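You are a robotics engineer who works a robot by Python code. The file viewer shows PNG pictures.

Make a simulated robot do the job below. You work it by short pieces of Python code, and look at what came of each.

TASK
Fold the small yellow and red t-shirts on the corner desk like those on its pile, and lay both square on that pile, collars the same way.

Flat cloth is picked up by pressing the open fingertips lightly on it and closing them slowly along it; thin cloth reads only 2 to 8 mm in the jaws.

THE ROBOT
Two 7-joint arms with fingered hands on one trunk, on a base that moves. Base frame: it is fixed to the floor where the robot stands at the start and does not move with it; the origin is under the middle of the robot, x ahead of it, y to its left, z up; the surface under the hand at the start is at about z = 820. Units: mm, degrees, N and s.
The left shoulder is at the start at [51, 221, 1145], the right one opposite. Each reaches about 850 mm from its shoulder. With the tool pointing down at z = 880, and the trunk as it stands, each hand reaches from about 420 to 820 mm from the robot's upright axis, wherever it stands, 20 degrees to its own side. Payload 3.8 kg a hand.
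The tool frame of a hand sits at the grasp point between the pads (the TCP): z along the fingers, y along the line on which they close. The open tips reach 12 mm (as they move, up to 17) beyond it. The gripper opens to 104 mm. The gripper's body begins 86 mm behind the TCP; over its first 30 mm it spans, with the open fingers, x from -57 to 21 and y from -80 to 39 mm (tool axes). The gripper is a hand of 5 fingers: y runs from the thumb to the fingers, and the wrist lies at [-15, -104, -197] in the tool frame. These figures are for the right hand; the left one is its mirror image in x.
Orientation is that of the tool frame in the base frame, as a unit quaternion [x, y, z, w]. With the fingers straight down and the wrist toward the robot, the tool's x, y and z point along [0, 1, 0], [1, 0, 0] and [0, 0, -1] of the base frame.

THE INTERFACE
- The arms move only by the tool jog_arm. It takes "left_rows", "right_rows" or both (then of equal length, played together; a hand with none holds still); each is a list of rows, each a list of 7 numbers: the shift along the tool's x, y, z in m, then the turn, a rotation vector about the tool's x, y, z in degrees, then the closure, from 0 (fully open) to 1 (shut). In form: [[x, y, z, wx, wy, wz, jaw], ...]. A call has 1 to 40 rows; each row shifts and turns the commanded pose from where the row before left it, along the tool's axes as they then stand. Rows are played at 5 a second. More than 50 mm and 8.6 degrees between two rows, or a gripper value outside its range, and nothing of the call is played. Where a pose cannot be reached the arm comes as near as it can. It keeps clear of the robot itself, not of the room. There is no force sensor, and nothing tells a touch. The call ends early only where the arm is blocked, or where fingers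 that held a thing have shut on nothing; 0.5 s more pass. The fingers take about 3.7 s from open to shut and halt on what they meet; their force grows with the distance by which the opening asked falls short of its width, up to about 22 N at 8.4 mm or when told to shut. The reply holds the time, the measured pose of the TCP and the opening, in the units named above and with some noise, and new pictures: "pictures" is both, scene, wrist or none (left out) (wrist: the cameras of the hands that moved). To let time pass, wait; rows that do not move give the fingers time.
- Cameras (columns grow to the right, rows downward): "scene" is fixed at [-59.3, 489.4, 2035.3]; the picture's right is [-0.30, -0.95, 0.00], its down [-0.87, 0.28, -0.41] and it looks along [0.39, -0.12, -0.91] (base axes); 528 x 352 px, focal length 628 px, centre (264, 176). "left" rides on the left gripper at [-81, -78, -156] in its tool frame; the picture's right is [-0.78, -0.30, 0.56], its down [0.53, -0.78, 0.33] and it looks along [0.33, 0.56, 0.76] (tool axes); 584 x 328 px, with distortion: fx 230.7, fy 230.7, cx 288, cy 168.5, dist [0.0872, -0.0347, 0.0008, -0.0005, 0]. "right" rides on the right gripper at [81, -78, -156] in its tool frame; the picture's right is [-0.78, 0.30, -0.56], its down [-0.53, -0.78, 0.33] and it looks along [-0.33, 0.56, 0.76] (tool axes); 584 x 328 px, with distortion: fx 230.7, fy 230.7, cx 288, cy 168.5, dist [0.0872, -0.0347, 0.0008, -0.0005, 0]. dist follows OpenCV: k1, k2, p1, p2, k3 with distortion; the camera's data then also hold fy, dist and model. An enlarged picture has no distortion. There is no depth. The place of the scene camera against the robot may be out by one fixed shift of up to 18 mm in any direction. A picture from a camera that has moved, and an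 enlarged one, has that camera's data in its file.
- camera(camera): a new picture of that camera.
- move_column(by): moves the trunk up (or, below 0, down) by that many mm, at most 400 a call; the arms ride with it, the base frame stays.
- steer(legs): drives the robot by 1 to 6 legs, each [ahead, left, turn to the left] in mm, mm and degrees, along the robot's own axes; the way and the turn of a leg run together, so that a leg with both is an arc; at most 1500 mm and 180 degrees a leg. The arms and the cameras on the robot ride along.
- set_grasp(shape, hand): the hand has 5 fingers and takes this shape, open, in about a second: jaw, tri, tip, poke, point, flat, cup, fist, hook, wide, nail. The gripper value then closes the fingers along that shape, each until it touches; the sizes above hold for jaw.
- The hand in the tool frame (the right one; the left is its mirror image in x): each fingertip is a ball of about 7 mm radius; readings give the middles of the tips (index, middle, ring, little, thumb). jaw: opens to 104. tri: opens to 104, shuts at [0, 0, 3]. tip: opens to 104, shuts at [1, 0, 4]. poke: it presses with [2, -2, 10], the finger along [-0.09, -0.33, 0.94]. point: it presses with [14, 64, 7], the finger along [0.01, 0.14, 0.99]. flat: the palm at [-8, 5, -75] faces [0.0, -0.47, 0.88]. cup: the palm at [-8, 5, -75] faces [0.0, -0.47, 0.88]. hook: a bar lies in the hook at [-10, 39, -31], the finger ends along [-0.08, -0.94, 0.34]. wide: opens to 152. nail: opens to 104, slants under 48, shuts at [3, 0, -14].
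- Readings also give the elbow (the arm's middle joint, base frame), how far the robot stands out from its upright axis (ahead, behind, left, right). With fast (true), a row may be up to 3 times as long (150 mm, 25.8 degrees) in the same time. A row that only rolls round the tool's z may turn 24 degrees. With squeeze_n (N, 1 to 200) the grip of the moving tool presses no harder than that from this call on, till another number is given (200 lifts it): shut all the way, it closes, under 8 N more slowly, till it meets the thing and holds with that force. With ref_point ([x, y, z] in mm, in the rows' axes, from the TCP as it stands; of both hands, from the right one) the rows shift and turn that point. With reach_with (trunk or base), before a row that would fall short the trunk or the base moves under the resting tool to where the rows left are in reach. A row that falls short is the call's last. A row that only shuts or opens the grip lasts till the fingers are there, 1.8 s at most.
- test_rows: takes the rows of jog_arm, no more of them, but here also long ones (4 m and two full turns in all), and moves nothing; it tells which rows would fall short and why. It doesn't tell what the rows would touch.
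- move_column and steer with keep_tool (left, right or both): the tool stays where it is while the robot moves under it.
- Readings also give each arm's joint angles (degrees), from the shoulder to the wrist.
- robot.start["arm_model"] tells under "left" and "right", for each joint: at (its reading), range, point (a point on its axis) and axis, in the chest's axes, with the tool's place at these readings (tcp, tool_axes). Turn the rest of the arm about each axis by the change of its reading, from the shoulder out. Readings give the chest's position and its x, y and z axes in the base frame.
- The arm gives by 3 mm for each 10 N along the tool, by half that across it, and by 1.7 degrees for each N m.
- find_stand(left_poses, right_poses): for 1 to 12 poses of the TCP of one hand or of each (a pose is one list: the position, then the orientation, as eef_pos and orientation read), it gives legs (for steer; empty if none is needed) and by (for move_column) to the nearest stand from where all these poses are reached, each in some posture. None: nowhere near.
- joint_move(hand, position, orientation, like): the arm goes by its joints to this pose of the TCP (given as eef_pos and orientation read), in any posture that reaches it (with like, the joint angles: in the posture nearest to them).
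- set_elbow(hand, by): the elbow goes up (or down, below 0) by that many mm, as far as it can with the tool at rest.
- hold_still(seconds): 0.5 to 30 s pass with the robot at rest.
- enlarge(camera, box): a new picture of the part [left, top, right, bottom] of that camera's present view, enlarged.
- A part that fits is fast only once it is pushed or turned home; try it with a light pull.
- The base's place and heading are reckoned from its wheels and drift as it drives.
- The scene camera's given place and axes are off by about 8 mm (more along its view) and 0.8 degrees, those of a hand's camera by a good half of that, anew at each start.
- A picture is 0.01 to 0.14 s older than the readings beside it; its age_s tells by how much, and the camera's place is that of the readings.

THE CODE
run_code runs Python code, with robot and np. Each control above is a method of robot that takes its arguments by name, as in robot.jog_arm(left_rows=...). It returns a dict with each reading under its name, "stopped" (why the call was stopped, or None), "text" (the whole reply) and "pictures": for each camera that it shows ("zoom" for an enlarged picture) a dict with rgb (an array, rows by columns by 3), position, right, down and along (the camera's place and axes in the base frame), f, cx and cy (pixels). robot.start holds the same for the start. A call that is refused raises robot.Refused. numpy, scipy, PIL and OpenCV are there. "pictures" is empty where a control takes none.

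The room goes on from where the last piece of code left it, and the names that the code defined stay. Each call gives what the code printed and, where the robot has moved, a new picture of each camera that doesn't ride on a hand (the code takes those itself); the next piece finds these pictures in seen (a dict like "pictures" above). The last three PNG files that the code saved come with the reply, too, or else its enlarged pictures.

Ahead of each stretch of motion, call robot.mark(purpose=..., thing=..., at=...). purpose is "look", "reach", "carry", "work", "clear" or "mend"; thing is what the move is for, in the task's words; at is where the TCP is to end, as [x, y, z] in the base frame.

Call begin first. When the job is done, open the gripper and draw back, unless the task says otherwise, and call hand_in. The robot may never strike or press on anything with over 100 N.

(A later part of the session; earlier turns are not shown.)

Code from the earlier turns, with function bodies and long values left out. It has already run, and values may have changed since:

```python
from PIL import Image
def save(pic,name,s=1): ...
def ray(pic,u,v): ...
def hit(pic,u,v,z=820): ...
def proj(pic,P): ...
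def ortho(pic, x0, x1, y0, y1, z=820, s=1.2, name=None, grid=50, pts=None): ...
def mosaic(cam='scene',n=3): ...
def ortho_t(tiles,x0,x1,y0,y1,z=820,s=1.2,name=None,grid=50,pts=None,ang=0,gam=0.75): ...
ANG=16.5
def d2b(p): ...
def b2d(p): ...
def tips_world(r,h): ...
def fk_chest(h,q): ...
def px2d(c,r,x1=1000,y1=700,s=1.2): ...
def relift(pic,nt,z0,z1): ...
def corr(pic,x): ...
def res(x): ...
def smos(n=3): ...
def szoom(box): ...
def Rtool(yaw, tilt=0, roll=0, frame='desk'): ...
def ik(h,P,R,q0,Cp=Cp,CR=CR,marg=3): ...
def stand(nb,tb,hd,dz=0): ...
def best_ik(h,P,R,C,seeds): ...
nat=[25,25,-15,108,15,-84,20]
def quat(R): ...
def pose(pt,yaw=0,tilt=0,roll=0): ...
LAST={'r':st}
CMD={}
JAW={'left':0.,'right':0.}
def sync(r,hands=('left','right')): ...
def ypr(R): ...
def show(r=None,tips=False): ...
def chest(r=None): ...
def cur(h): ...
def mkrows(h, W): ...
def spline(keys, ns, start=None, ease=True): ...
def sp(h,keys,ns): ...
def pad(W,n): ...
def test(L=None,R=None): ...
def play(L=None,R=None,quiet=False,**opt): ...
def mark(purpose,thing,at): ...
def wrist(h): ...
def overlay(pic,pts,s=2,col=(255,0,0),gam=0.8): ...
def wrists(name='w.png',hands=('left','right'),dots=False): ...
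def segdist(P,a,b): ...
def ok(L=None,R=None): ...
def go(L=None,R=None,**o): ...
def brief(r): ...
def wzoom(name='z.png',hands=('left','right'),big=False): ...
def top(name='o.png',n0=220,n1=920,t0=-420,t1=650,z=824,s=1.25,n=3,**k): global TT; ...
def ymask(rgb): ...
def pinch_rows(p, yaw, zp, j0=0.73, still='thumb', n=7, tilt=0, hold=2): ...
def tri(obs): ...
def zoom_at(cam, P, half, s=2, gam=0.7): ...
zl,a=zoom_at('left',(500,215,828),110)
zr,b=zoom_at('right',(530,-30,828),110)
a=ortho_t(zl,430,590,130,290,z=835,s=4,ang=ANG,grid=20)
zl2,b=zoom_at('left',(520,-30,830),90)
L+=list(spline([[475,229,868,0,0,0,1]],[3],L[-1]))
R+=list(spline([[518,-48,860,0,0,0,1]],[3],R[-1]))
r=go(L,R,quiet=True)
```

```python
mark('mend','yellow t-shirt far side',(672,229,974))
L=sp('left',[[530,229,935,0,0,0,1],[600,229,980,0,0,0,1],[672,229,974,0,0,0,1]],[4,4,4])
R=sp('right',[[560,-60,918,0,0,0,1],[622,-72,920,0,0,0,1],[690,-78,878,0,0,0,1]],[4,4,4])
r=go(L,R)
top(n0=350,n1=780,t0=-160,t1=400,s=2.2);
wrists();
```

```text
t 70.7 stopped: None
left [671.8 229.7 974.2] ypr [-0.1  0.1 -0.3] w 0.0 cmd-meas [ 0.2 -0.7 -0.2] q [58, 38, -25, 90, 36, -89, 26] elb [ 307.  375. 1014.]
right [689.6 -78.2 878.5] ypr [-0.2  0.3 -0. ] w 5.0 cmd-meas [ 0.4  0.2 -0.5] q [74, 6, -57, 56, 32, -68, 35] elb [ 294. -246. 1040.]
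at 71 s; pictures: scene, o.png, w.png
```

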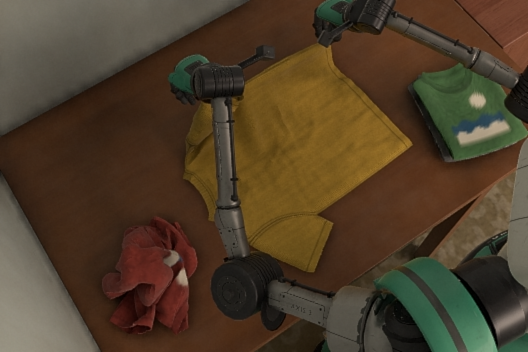

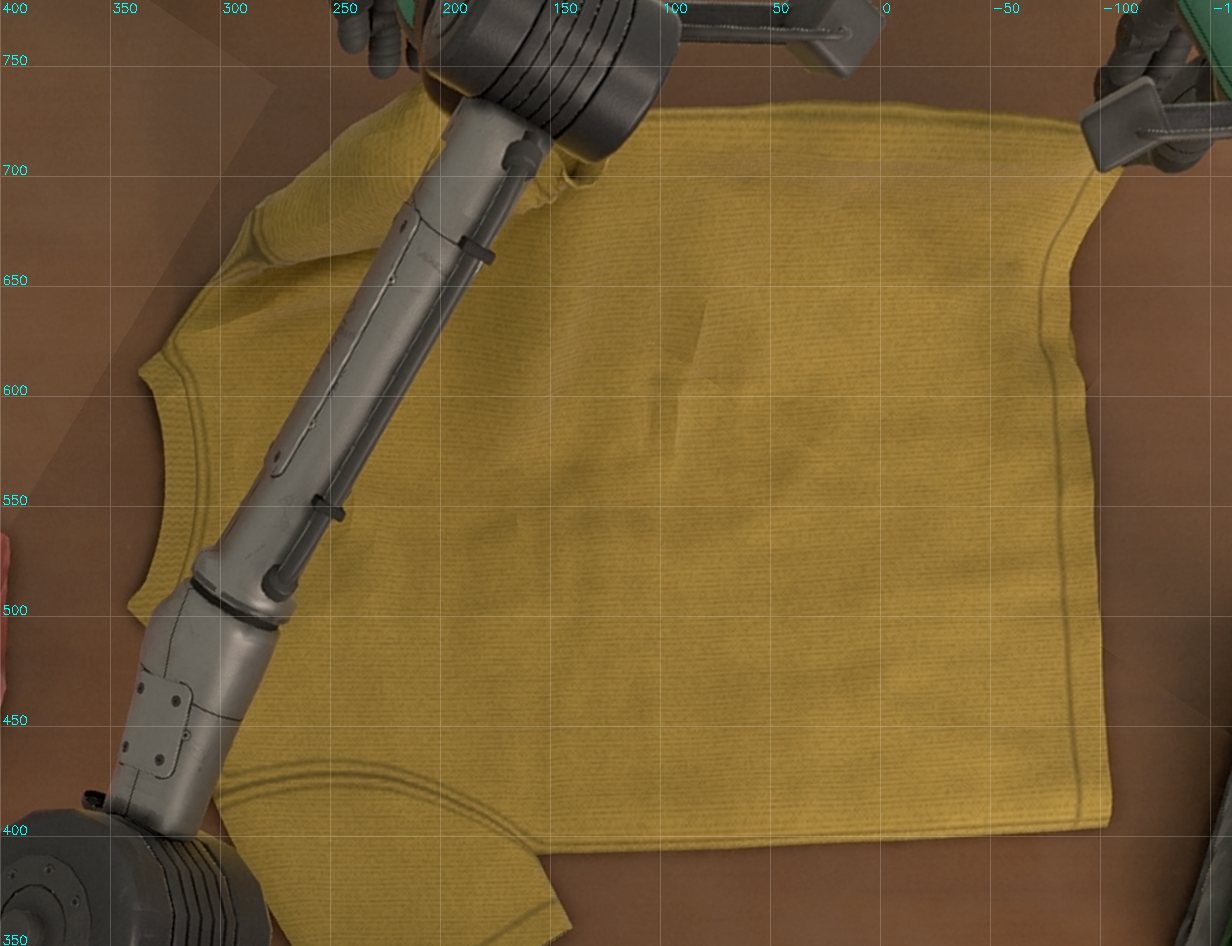

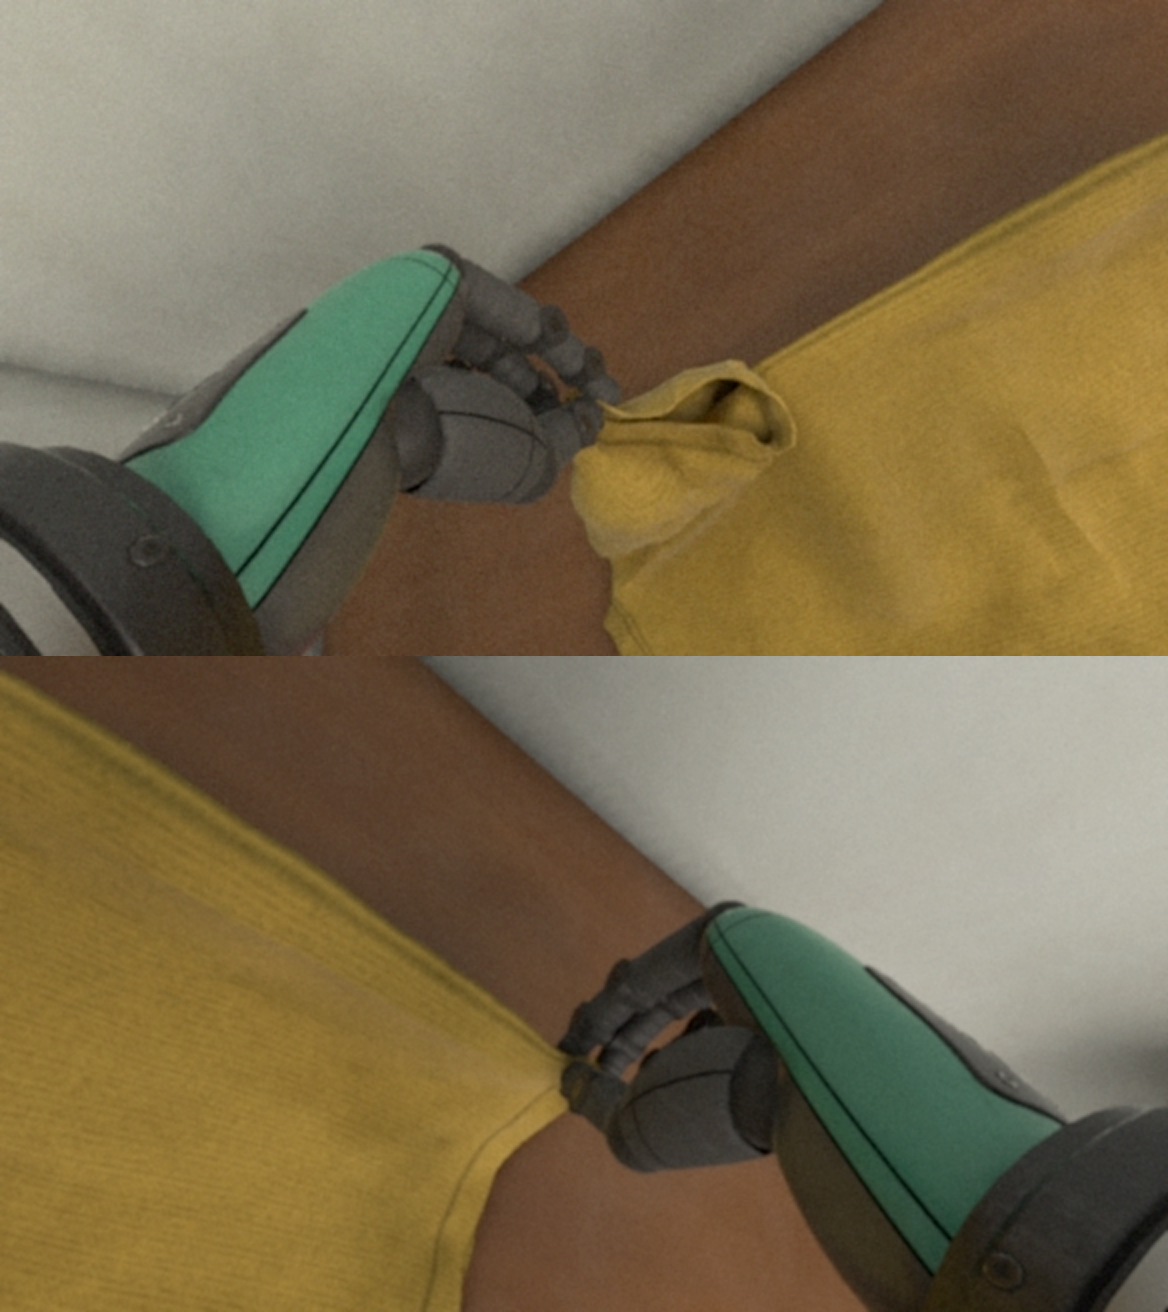

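```python
mark('work','yellow t-shirt far side',(510,225,850))
L=sp('left',[[630,228,968,0,5,0,1],[565,227,920,5,15,0,1],[510,225,850,10,25,0,1]],[3,4,5])
R=sp('right',[[660,-78,885,0,5,0,1],[628,-79,870,0,16,0,1],[602,-80,845,0,28,0,1]],[3,4,5])
r=go(L,R)
top(n0=350,n1=780,t0=-160,t1=400,s=2.2);
wzoom(big=True);
```

```text
t 74.1 stopped: None
left [509.6 224.  850.3] ypr [10.  24.8 -0.6] w 0.0 cmd-meas [ 0.4  1.  -0.3] q [-1, 52, -18, 135, -11, -70, 68] elb [115. 456. 956.]
right [602.1 -80.1 845.4] ypr [ 0.1 28.  -0.2] w 4.8 cmd-meas [-0.1  0.1 -0.4] q [51, 28, -64, 100, -7, -60, 66] elb [ 200. -342.  954.]
at 74 s; pictures: scene, o.png, z.png
```

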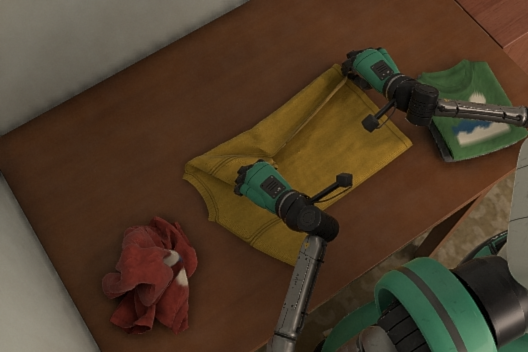

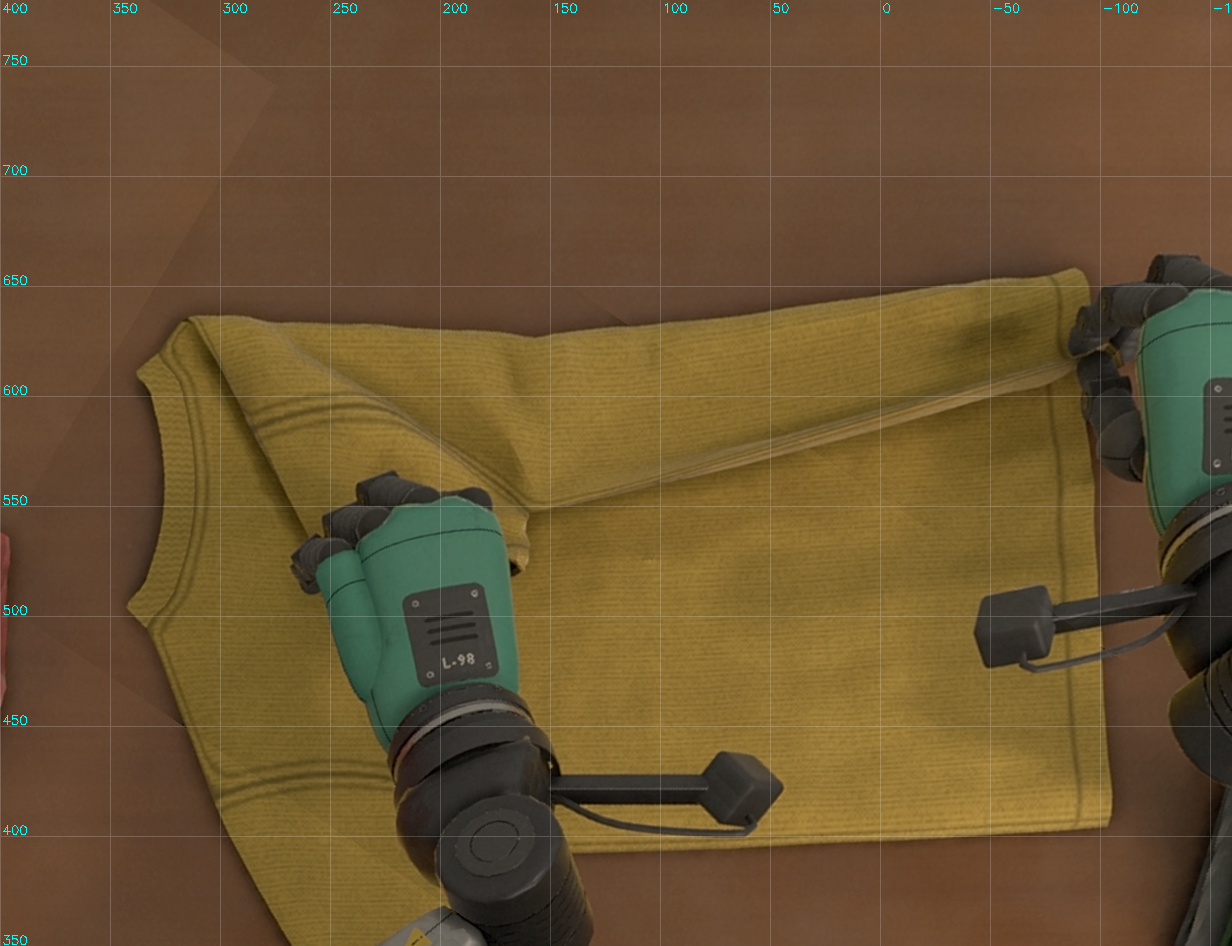

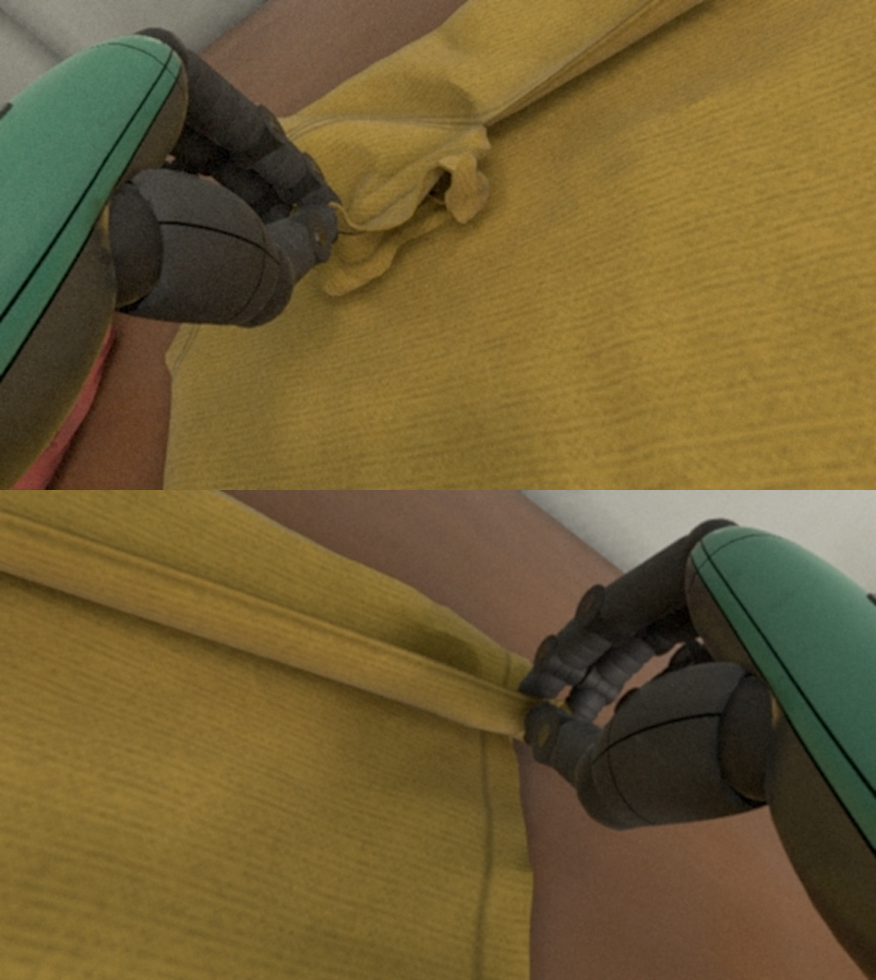

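```python
mark('mend','yellow t-shirt far side',(538,221,850))
L=sp('left',[[570,224,915,6,15,0,1],[662,224,955,0,3,0,1],[595,222,918,5,14,0,1],[538,221,850,10,25,0,1]],[4,5,4,5])
R=sp('right',[[612,-80,858,0,26,0,1],[640,-80,875,0,20,0,1],[620,-80,863,0,25,0,1],[600,-80,844,0,28,0,1]],[4,5,4,5])
r=go(L,R)
top(n0=350,n1=780,t0=-160,t1=400,s=2.2);
```

```text
t 78.2 stopped: None
left [537.7 220.5 851. ] ypr [ 9.9 25.  -0.4] w 0.0 cmd-meas [ 0.3  0.5 -1. ] q [6, 50, -21, 130, -10, -70, 66] elb [136. 446. 948.]
right [599. -80. 844.] ypr [ 0.2 28.4 -0.2] w 4.8 cmd-meas [1. 0. 0.] q [51, 28, -65, 101, -7, -60, 67] elb [ 198. -345.  956.]
at 78 s; pictures: scene, o.png
```

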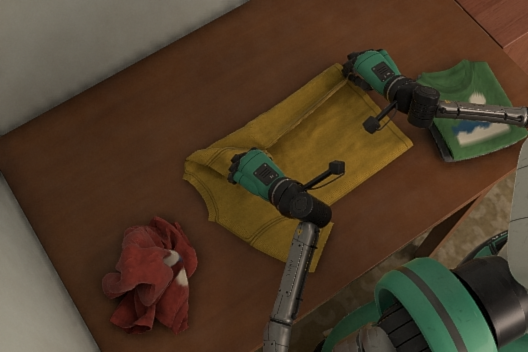

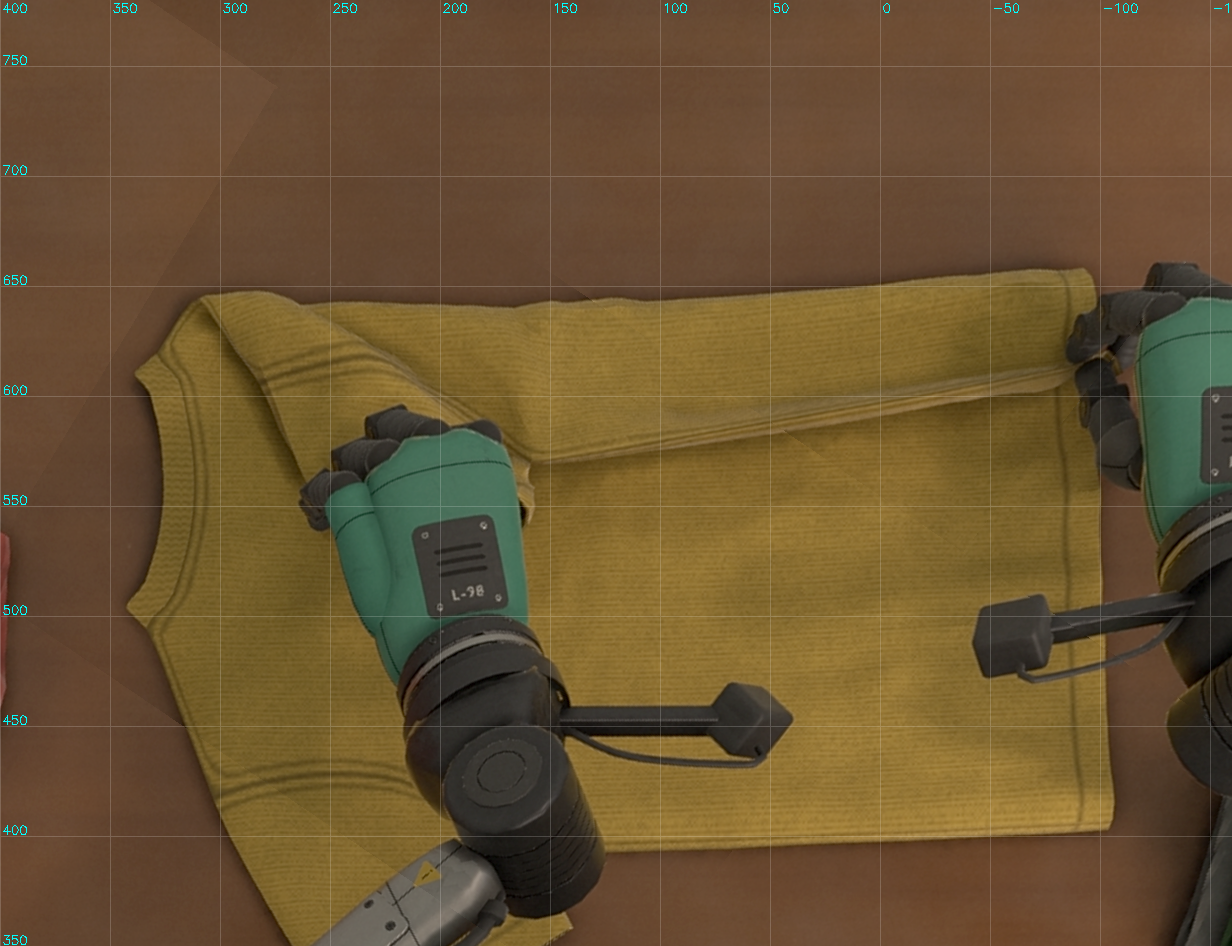

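```python
mark('clear','yellow t-shirt far side',(470,222,905))
L=sp('left',[[533,221,853,10,25,0,.8],[512,221,868,8,22,0,.73],[470,222,905,-5,3,0,.73]],[4,3,4])
R=sp('right',[[594,-80,847,0,28,0,.8],[572,-81,862,0,24,0,.73],[480,-85,905,0,3,0,.73]],[4,3,4])
r=go(L,R)
top(n0=250,n1=700,t0=-400,t1=400,s=1.6);
W5=wrists()
def feas(h,pt,yaw,C,tilt=0):
    best=(999,None)
    for s_ in(nat,[50,40,-50,100,20,-70,30],[20,60,10,120,40,-80,0]):
        q,e=ik(h,d2b(pt),Rtool(yaw,tilt),s_,*C)
        if e<best[0]: best=(e,q)
        if e<.5: break
    return best
keys=[('left',(305,222,833),0),('left',(305,222,833),-20),('right',(415,-85,832),0),('left',(625,222,850),0),
('left',(630,-85,835),-90),('right',(505,-85,835),90),('left',(620,315,850),-90),('right',(490,315,850),90),
('left',(316,-167,870),-40),('right',(290,-275,870),20)]
for nb,tb,hd in((-50,20,-8),(-70,40,-8),(-70,60,0),(-100,60,0)):
  for dz in(60,130):
    C=stand(nb,tb,hd,dz); print(nb,tb,hd,dz,[round(feas(h,pt,yaw,C)[0]) for h,pt,yaw in keys])
```

```text
t 81.9 stopped: None
left [470.  221.6 905.5] ypr [-5.   3.1 -0.4] w 28.3 cmd-meas [-0.   0.4 -0.5] q [7, 67, -4, 139, 40, -77, 50] elb [ 150.  496. 1030.]
right [479.4 -84.6 905.3] ypr [-0.1  3.3 -0.1] w 26.6 cmd-meas [ 0.6 -0.4 -0.3] q [56, 32, -57, 121, 26, -92, 56] elb [ 207. -366.  983.]
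-50 20 -8 60 [18, 7, 0, 0, 36, 0, 21, 74, 0, 0]
-50 20 -8 130 [0, 0, 0, 0, 53, 0, 35, 88, 0, 0]
-70 40 -8 60 [4, 0, 0, 0, 54, 0, 30, 73, 0, 0]
-70 40 -8 130 [0, 0, 0, 0, 70, 0, 44, 87, 0, 0]
-70 60 0 60 [0, 0, 0, 0, 81, 0, 45, 33, 0, 0]
-70 60 0 130 [0, 0, 0, 0, 98, 0, 58, 48, 0, 0]
-100 60 0 60 [0, 0, 0, 0, 101, 0, 64, 49, 0, 0]
-100 60 0 130 [0, 0, 0, 0, 118, 0, 78, 65, 0, 0]
at 82 s; pictures: scene, o.png, w.png
```

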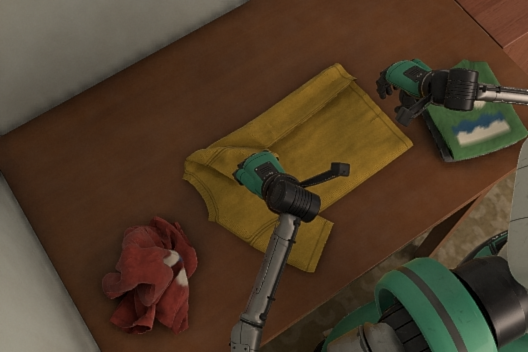

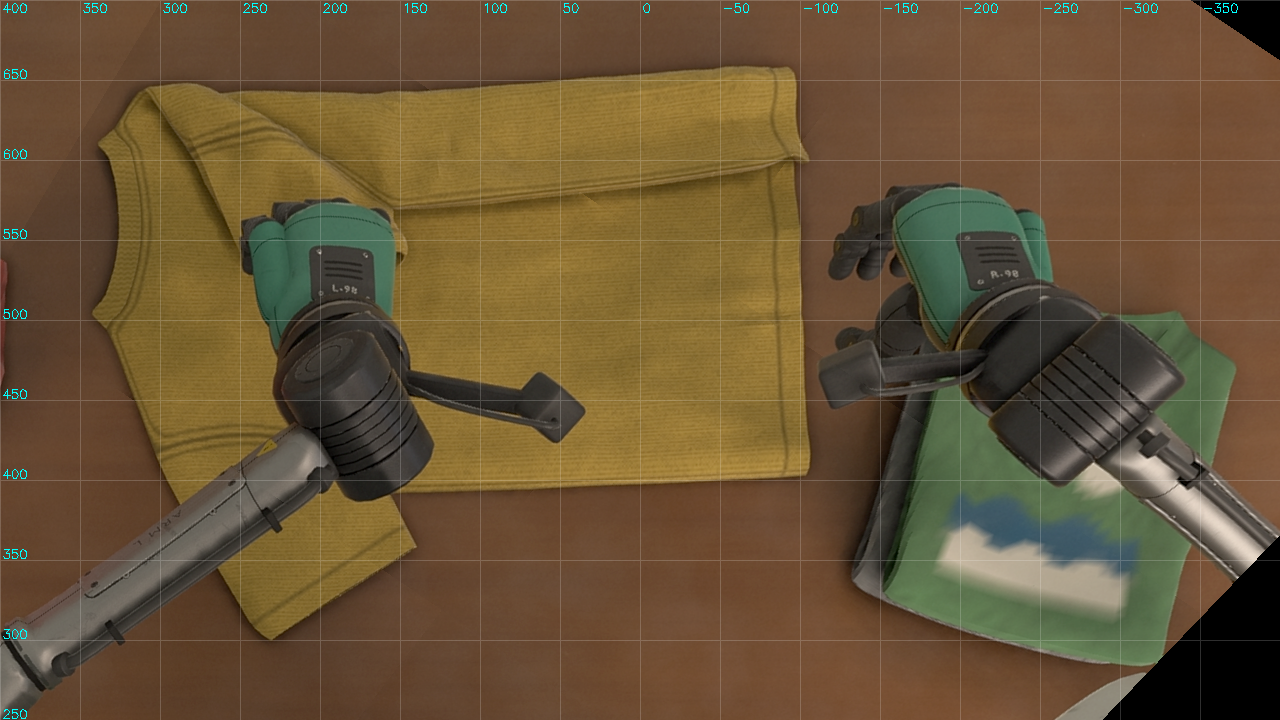

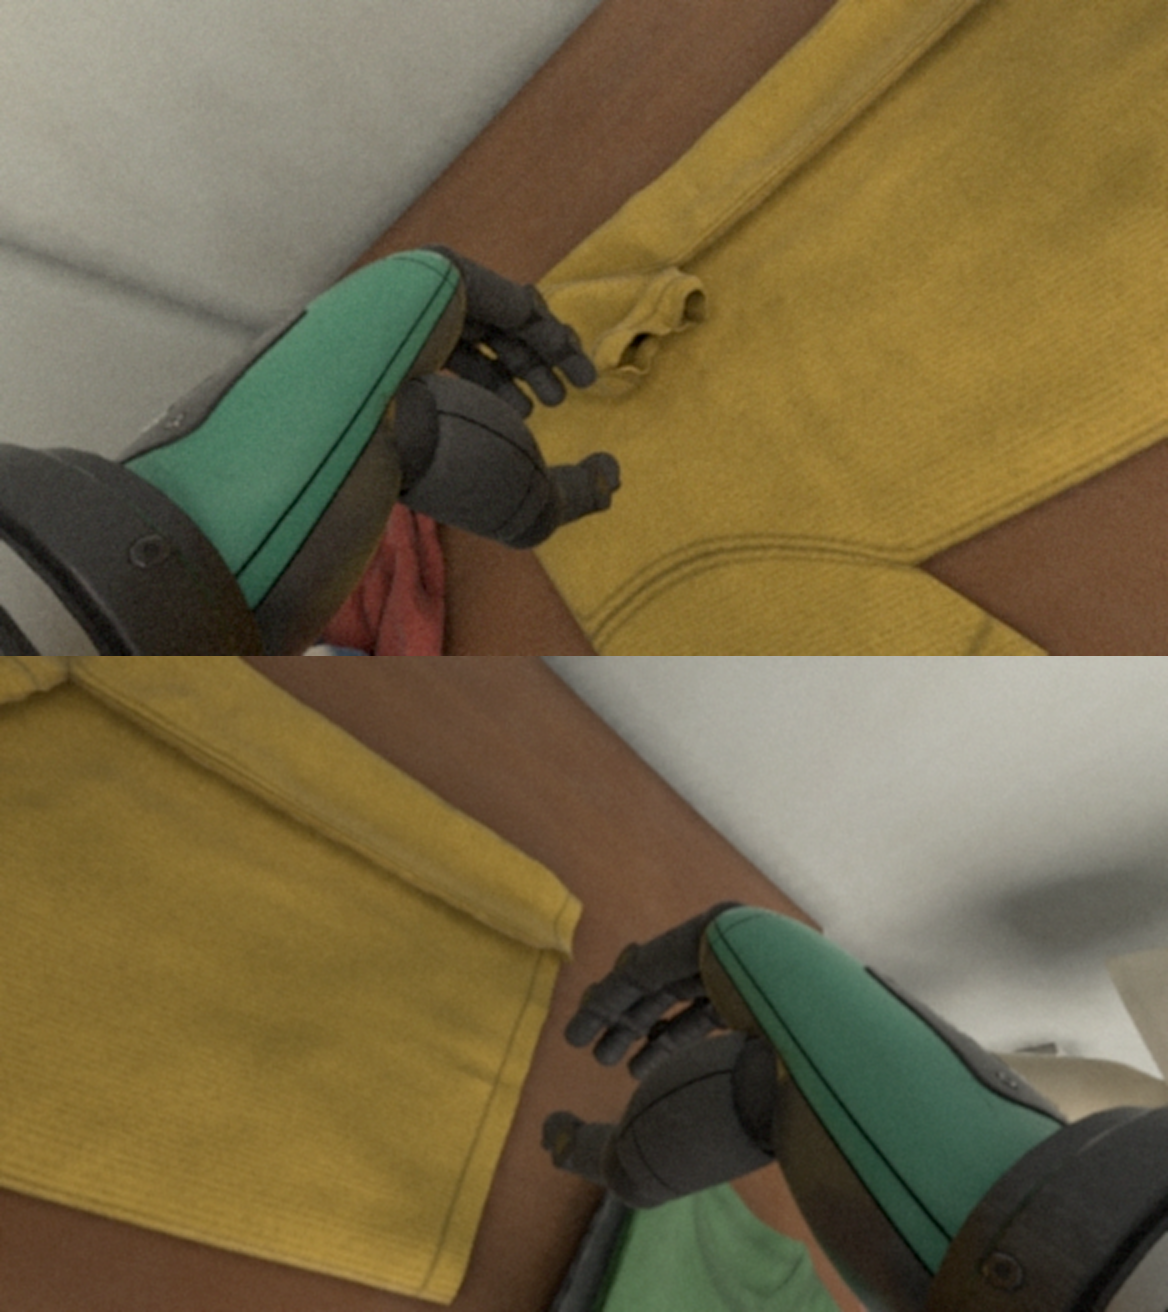

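```python
for yaw in(0,-20,-40):
    print(yaw,robot.find_stand(left_poses=[pose((305,222,833),yaw),pose((620,222,850),0)],right_poses=[pose((415,-85,832)),pose((545,-85,845))])['text'].replace('\n',' '))
for dz in(120,170,225):
    Cp_,CR_=chest(); C=(Cp_+[0,0,dz],CR_); print(dz,[round(feas(h,pt,yaw,C)[0]) for h,pt,yaw in keys])
print(robot.find_stand(left_poses=[pose((630,-85,835),-80),pose((620,315,850),-80)],right_poses=[pose((505,-85,835),80),pose((490,315,850),80)])['text'])
for nb,tb,hd in((10,25,-8),(10,60,0),(20,100,0),(40,80,0),(40,80,8)):
  for dz in(-50,0,60):
    C=stand(nb,tb,hd,dz); print(nb,tb,hd,dz,[round(feas(h,pt,yaw,C)[0]) for h,pt,yaw in keys[4:8]])
```

```text
0 legs: [] by: 100.0
-20 legs: [] by: 100.0
-40 legs: [] by: 100.0
120 [4, 0, 0, 0, 14, 0, 0, 58, 0, 0]
170 [0, 0, 0, 0, 29, 0, 11, 70, 0, 0]
225 [0, 0, 0, 0, 48, 0, 28, 87, 0, 0]
legs: [[75.0, 75.0, 0.0], [0.0, 0.0, 15.0]]
by: -100.0
10 25 -8 -50 [0, 0, 0, 35]
10 25 -8 0 [0, 0, 0, 38]
10 25 -8 60 [0, 0, 0, 45]
10 60 0 -50 [16, 0, 0, 0]
10 60 0 0 [21, 0, 0, 0]
10 60 0 60 [30, 0, 0, 0]
20 100 0 -50 [22, 0, 0, 0]
20 100 0 0 [27, 0, 0, 0]
20 100 0 60 [36, 0, 0, 0]
40 80 0 -50 [3, 0, 0, 0]
40 80 0 0 [8, 0, 0, 0]
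40 80 0 60 [18, 0, 0, 0]
40 80 8 -50 [27, 0, 0, 0]
40 80 8 0 [32, 0, 0, 0]
40 80 8 60 [41, 0, 0, 0]
at 82 s; pictures: scene
```

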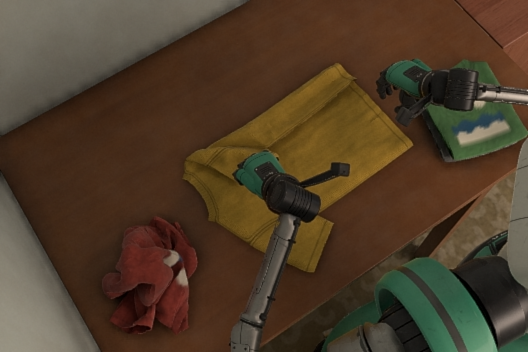

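```python
mark('reach','yellow t-shirt near sleeve and hem corner',(312,224,862))
r=robot.move_column(by=130,keep_tool='both'); sync(r); show(r); print(r['chest position'],r['chest axes'])
L=sp('left',[[380,224,890,-8,0,0,.73],[312,224,860,-10,0,0,.73]],[3,4])
R=sp('right',[[418,-82,858,0,0,0,.75]],[7])
r=go(L,R)
W6=wrists()
a=ortho_t(W6['left'],260,440,110,290,z=824,s=3.4,ang=ANG,grid=20); b=ortho_t(W6['right'],340,520,-150,30,z=823,s=3.4,ang=ANG,grid=20)
Image.fromarray(np.hstack([a,b])).save('o.png')
```

```text
t 84.5 stopped: None
left [469.7 221.1 904.3] ypr [-5.1  3.4 -0.5] w 28.3 cmd-meas [0. 0. 0.] q [1, 56, -22, 122, 21, -61, 48] elb [ 112.  469. 1109.]
right [478.9 -84.7 903.7] ypr [ 0.1  3.1 -0.1] w 26.6 cmd-meas [0. 0. 0.] q [43, 32, -67, 104, 16, -71, 59] elb [ 155. -355. 1093.]
[-23.1, 19.4, 1282.6] [[0.9887, 0.1468, -0.0297], [-0.1469, 0.9892, -0.0001], [0.0294, 0.0044, 0.9996]]
t 86.3 stopped: None
left [311.5 224.6 861.9] ypr [-9.9 -0.2  0.3] w 28.3 cmd-meas [ 0.5 -0.6 -1.9] q [-38, 69, -12, 139, 2, -53, 66] elb [  43.  513. 1179.]
right [418.4 -82.3 859.2] ypr [0.  0.3 0.1] w 26.0 cmd-meas [-0.4  0.3 -1.2] q [36, 35, -69, 110, 11, -71, 64] elb [ 121. -365. 1078.]
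at 86 s; pictures: scene, w.png, o.png
```

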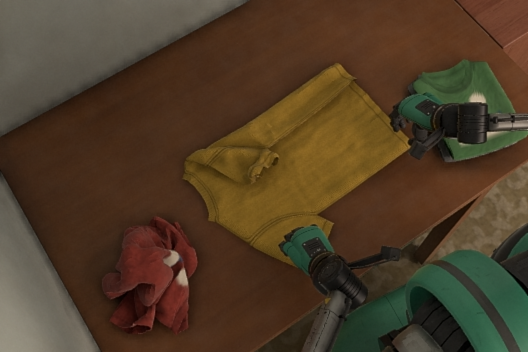

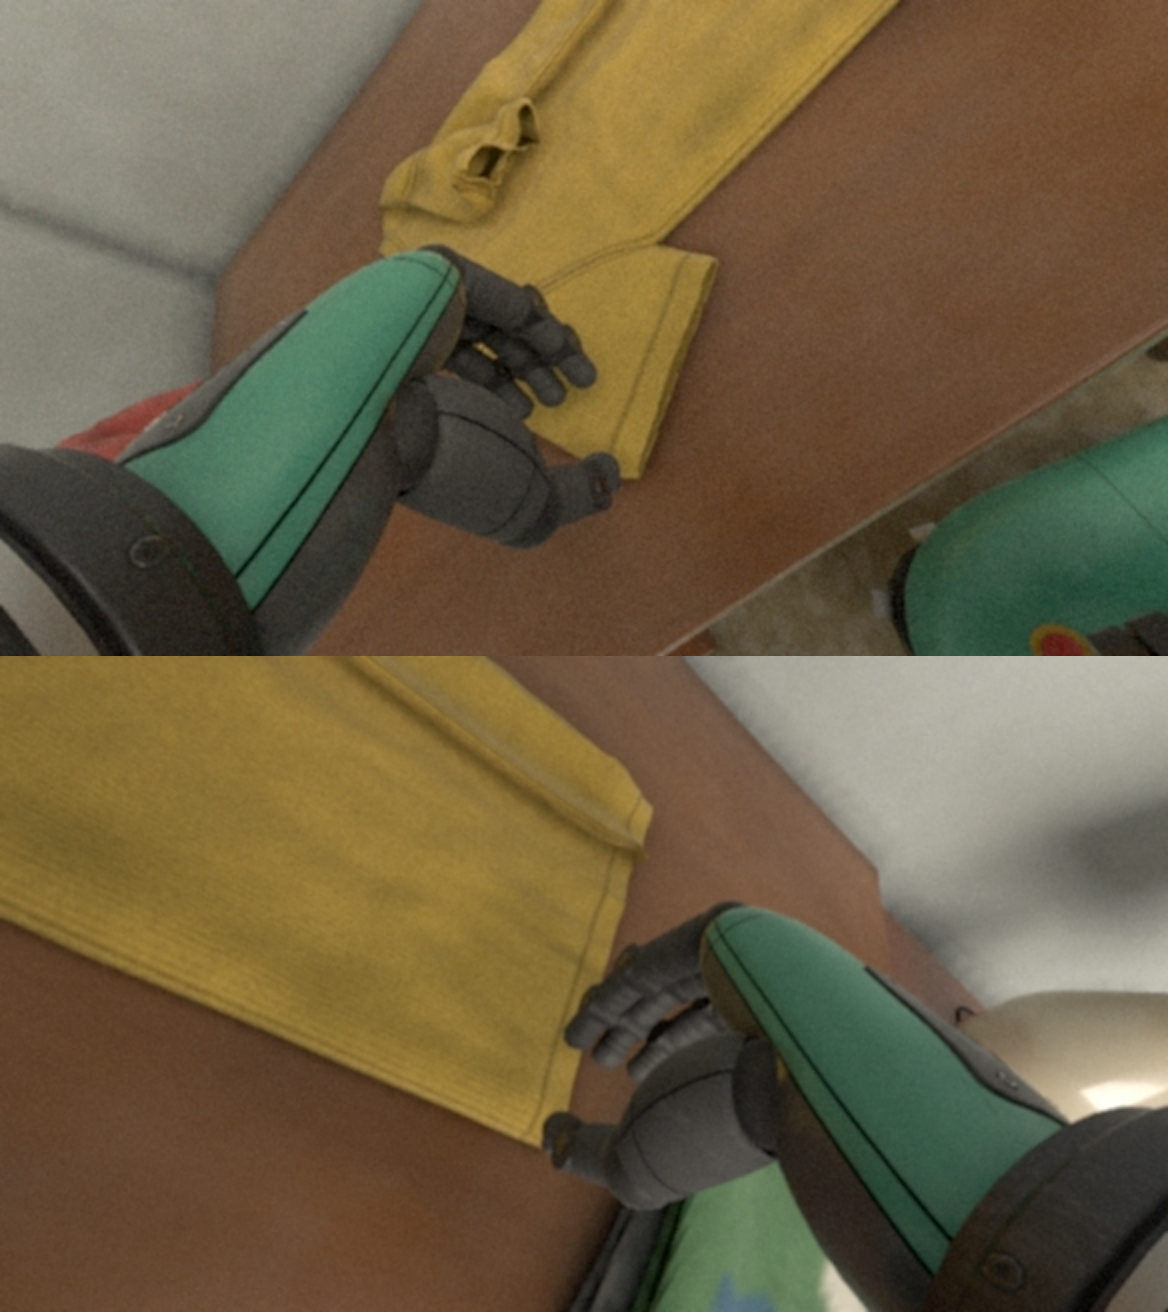

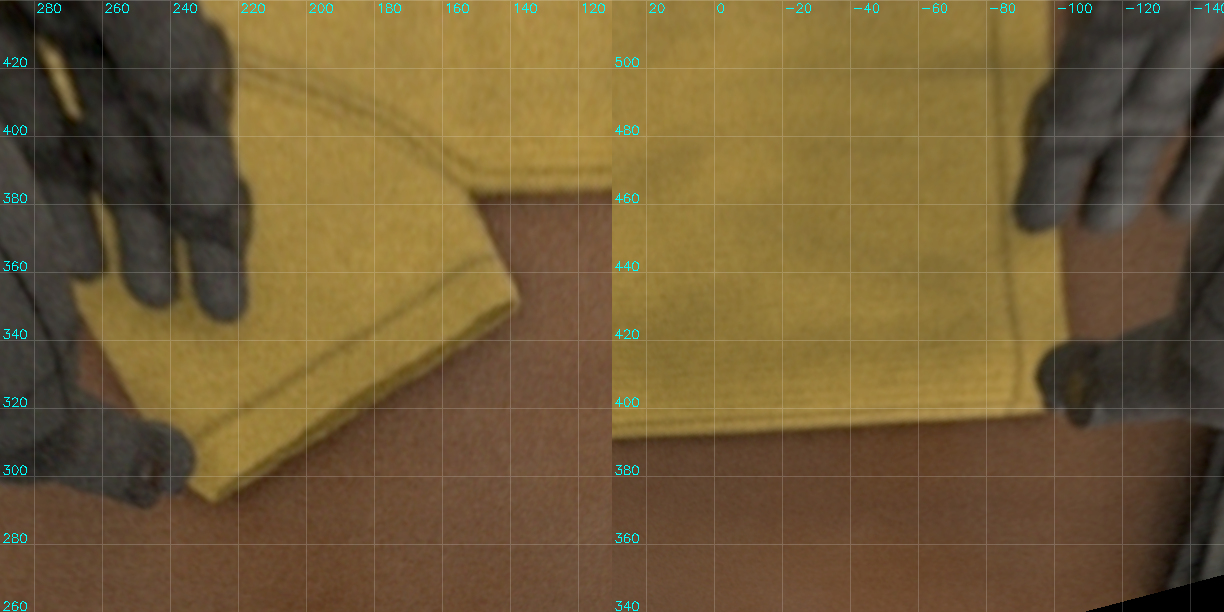

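```python
def touch(targets,press=2.0,step=2.0,zmin=822):
    # targets: {hand:[n,t,z,yaw,tilt,roll,jaw]} ; lowers until cmd is `press` under the measured height
    cur_={h:list(w) for h,w in targets.items()}
    for it in range(6):
        r=LAST['r']; need={}
        for h,w in cur_.items():
            d=r[h+'_eef_pos'][2]-CMD[h][0][2]
            if d<press-0.9 or d>press+1.6:
                w[2]=max(zmin,CMD[h][0][2]-(press-d if d>0.9 else step+0.5)); need[h]=[list(w)]
        if not need: break
        play(need.get('left'),need.get('right'),quiet=True)
    brief(LAST['r']); return {h:CMD[h][0][2] for h in cur_}
mark('reach','yellow t-shirt near sleeve and hem corner',(302,223,832))
wl=[302,223,831.5,-10,0,0,.73]; wr=[410,-82,829.5,0,0,0,.76]
r=go(sp('left',[[302,223,846,-10,0,0,.73],wl],[2,3]),sp('right',[[410,-82,845,0,0,0,.76],wr],[2,3]),quiet=True); brief(r)
zz=touch({'left':wl,'right':wr}); wzoom('z0.png'); print(zz)
```

```text
left cmd z 831.5 meas [302.  222.9 833.5] w 28.3 tip z [829.  829.  833.4 829.9] local [ 21.8   4.4  20.6   4.4 -21.7   3.7] [-9.9 -0.3  0.2]
   right cmd z 829.5 meas [411.1 -81.8 832. ] w 25.5 tip z [827.6 828.  832.6 829.1] local [ 20.4   4.5  20.3   4.1 -20.5   2.8] [0.  0.3 0.1]
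   left cmd z 831.5 meas [302.  222.9 833.5] w 28.3 tip z [829.  829.  833.4 829.9] local [ 21.8   4.4  20.6   4.4 -21.7   3.7] [-9.9 -0.3  0.2]
   right cmd z 829.5 meas [411.1 -81.8 832. ] w 25.5 tip z [827.6 828.  832.6 829.1] local [ 20.4   4.5  20.3   4.1 -20.5   2.8] [0.  0.3 0.1]
{'left': np.float64(831.4999999999999), 'right': np.float64(829.5)}
at 88 s; pictures: scene, z0.png
```

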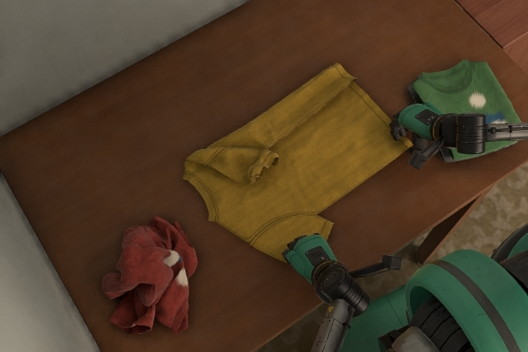

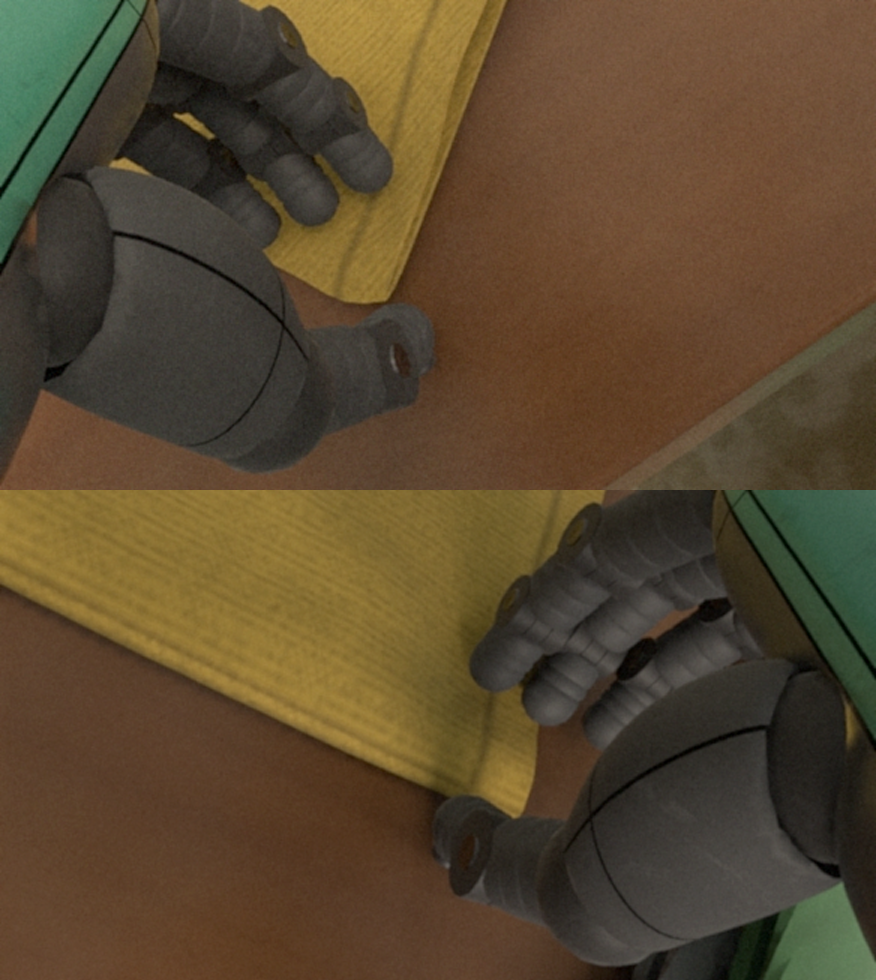

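```python
def pinch_rows(p,yaw,zp,j0=.73,still='thumb',n=7,tilt=0,hold=2):
    u=np.array([np.cos(np.radians(yaw)),np.sin(np.radians(yaw))]); half=(104*(1-j0))/2
    d={'thumb':-(half+4),'fingers':half-2,'none':0}[still]
    W=[[*(np.array(p[:2])+d*a*u),zp,yaw,tilt,0,j0+(1-j0)*a] for a in np.linspace(0,1,n+1)[1:]]
    return W+[W[-1]]*hold
mark('work','yellow t-shirt near side',(325,222,860))
L=pinch_rows((302,223),-10,831.5,.73,'fingers'); R=pinch_rows((410,-82),0,829.5,.76,'fingers')
L+=list(spline([[324,222,862,-10,0,0,1]],[3],L[-1])); R+=list(spline([[426,-82,848,0,0,0,1]],[3],R[-1]))
r=go(L,R); wzoom(big=True);
```

```text
STOPPED time: 90.3
left_eef_pos: [246.1, 304.7, 859.1]
left_orientation: [0.665, 0.747, 0.0, -0.004]
left_width: 0.0
left_shape: jaw
left_fingertips: [[-4.9, 4.5, 5.0], [12.3, 1.8, 4.0], [27.1, 1.7, 0.4], [42.8, 3.0, -12.4], [2.0, -2.6, 3.0]]
left_joint angles: [-33.8, 66.9, -13.6, 137.7, 3.9, -53.8, 63.6]
left_elbow: [-102.0, 499.9, 1165.9]
right_eef_pos: [431.4, 41.6, 846.4]
right_orientation: [0.598, 0.801, 0.002, 0.0]
right_width: 0.0
right_shape: jaw
right_fingertips: [[6.8, 0.4, 4.7], [-10.7, 1.7, 3.7], [-28.6, 0.6, 0.9], [-44.1, 1.8, -12.9], [-2.9, -1.3, 3.3]]
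right_joint angles: [36.5, 34.3, -70.1, 106.9, 11.0, -69.1, 63.9]
right_elbow: [223.2, -311.1, 1075.8]
left joints allow a turn about the tool's z of: [30.0, -100.0]
right joints allow a turn about the tool's z of: [80.0, -210.0]
trunk travel left (down, up): [-353.0, 104.0]
robot x, y, heading: [-4.3, 26.5, 8.2]
stands out: [480.0, 340.0, 570.0, 430.0]
chest position: [-22.9, 19.4, 1281.9]
chest axes: [[0.9887, 0.1468, -0.0298], [-0.1469, 0.9892, 0.0], [0.0295, 0.0044, 0.9996]]
stopped in row 12 (left hand): the held thing left the tool; the commanded pose is now the measured one
t 90.3 stopped: stopped in row 12 (left hand): the held thing left the tool; the commanded pose is now the measured one
left [322.5 222.3 859.1] ypr [-9.9 -0.3  0.3] w 0.0 cmd-meas [0. 0. 0.] q [-34, 67, -14, 138, 4, -54, 64] elb [  44.  508. 1166.]
right [425.4 -82.6 846.4] ypr [0.  0.2 0.1] w 0.0 cmd-meas [0. 0. 0.] q [36, 34, -70, 107, 11, -69, 64] elb [ 126. -362. 1076.]
at 90 s; pictures: scene, z.png
```

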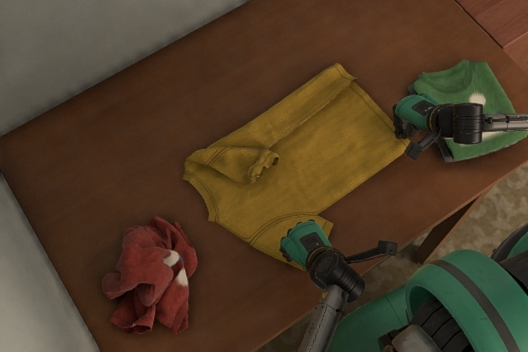

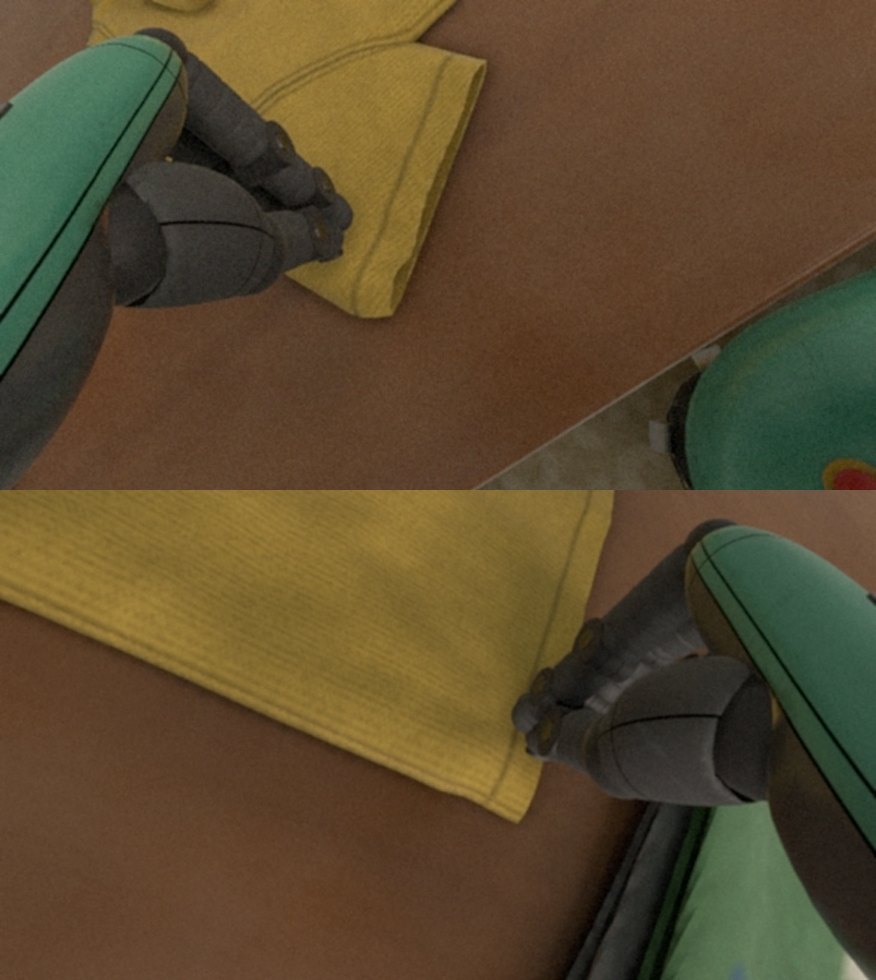

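```python
JAW['left']=JAW['right']=1.0
mark('mend','yellow t-shirt near sleeve and hem corner',(316,223,831))
wl=[316,223,830.5,-10,5,0,.79]; wr=[420,-84,829.3,0,5,0,.79]
r=go(sp('left',[[316,223,846,-10,5,0,.79],[316,223,843,-10,5,0,.79],wl],[4,1,2]),sp('right',[[420,-84,844,0,5,0,.79],[420,-84,842,0,5,0,.79],wr],[4,1,2]),quiet=True); brief(r)
wzoom('z0.png')
mark('work','yellow t-shirt near side',(333,222,850))
L=pinch_rows((316,223),-10,830.5,.79,'fingers',tilt=5); R=pinch_rows((420,-84),0,829.3,.79,'fingers',tilt=5)
r=go(L,R,quiet=True); brief(r); wzoom('z1.png')
```

```text
left cmd z 830.5 meas [315.5 222.5 833. ] w 21.8 tip z [830.2 830.  834.7 829.8] local [ 17.8   4.3  18.3   4.6 -17.5   1.7] [-10.3   4.8   0.1]
   right cmd z 829.3 meas [419.7 -83.4 832.8] w 22.4 tip z [830.8 830.8 834.5 827.9] local [ 17.8   3.6  17.3   3.6 -17.4   3.4] [ 0.1  5.1 -0.1]
   left cmd z 830.5 meas [324.8 220.3 831.8] w 3.1 tip z [828.4 829.6 832.1 833.5] local [ 7.4  4.   7.   2.8  3.3 -1.4] [-10.3   4.8  -0. ]
   right cmd z 829.3 meas [429.5 -84.1 830.9] w 3.6 tip z [827.8 828.1 831.5 831.3] local [10.9  4.1  6.3  3.4  0.4 -0.4] [ 0.1  5.1 -0.1]
at 95 s; pictures: scene, z0.png, z1.png
```

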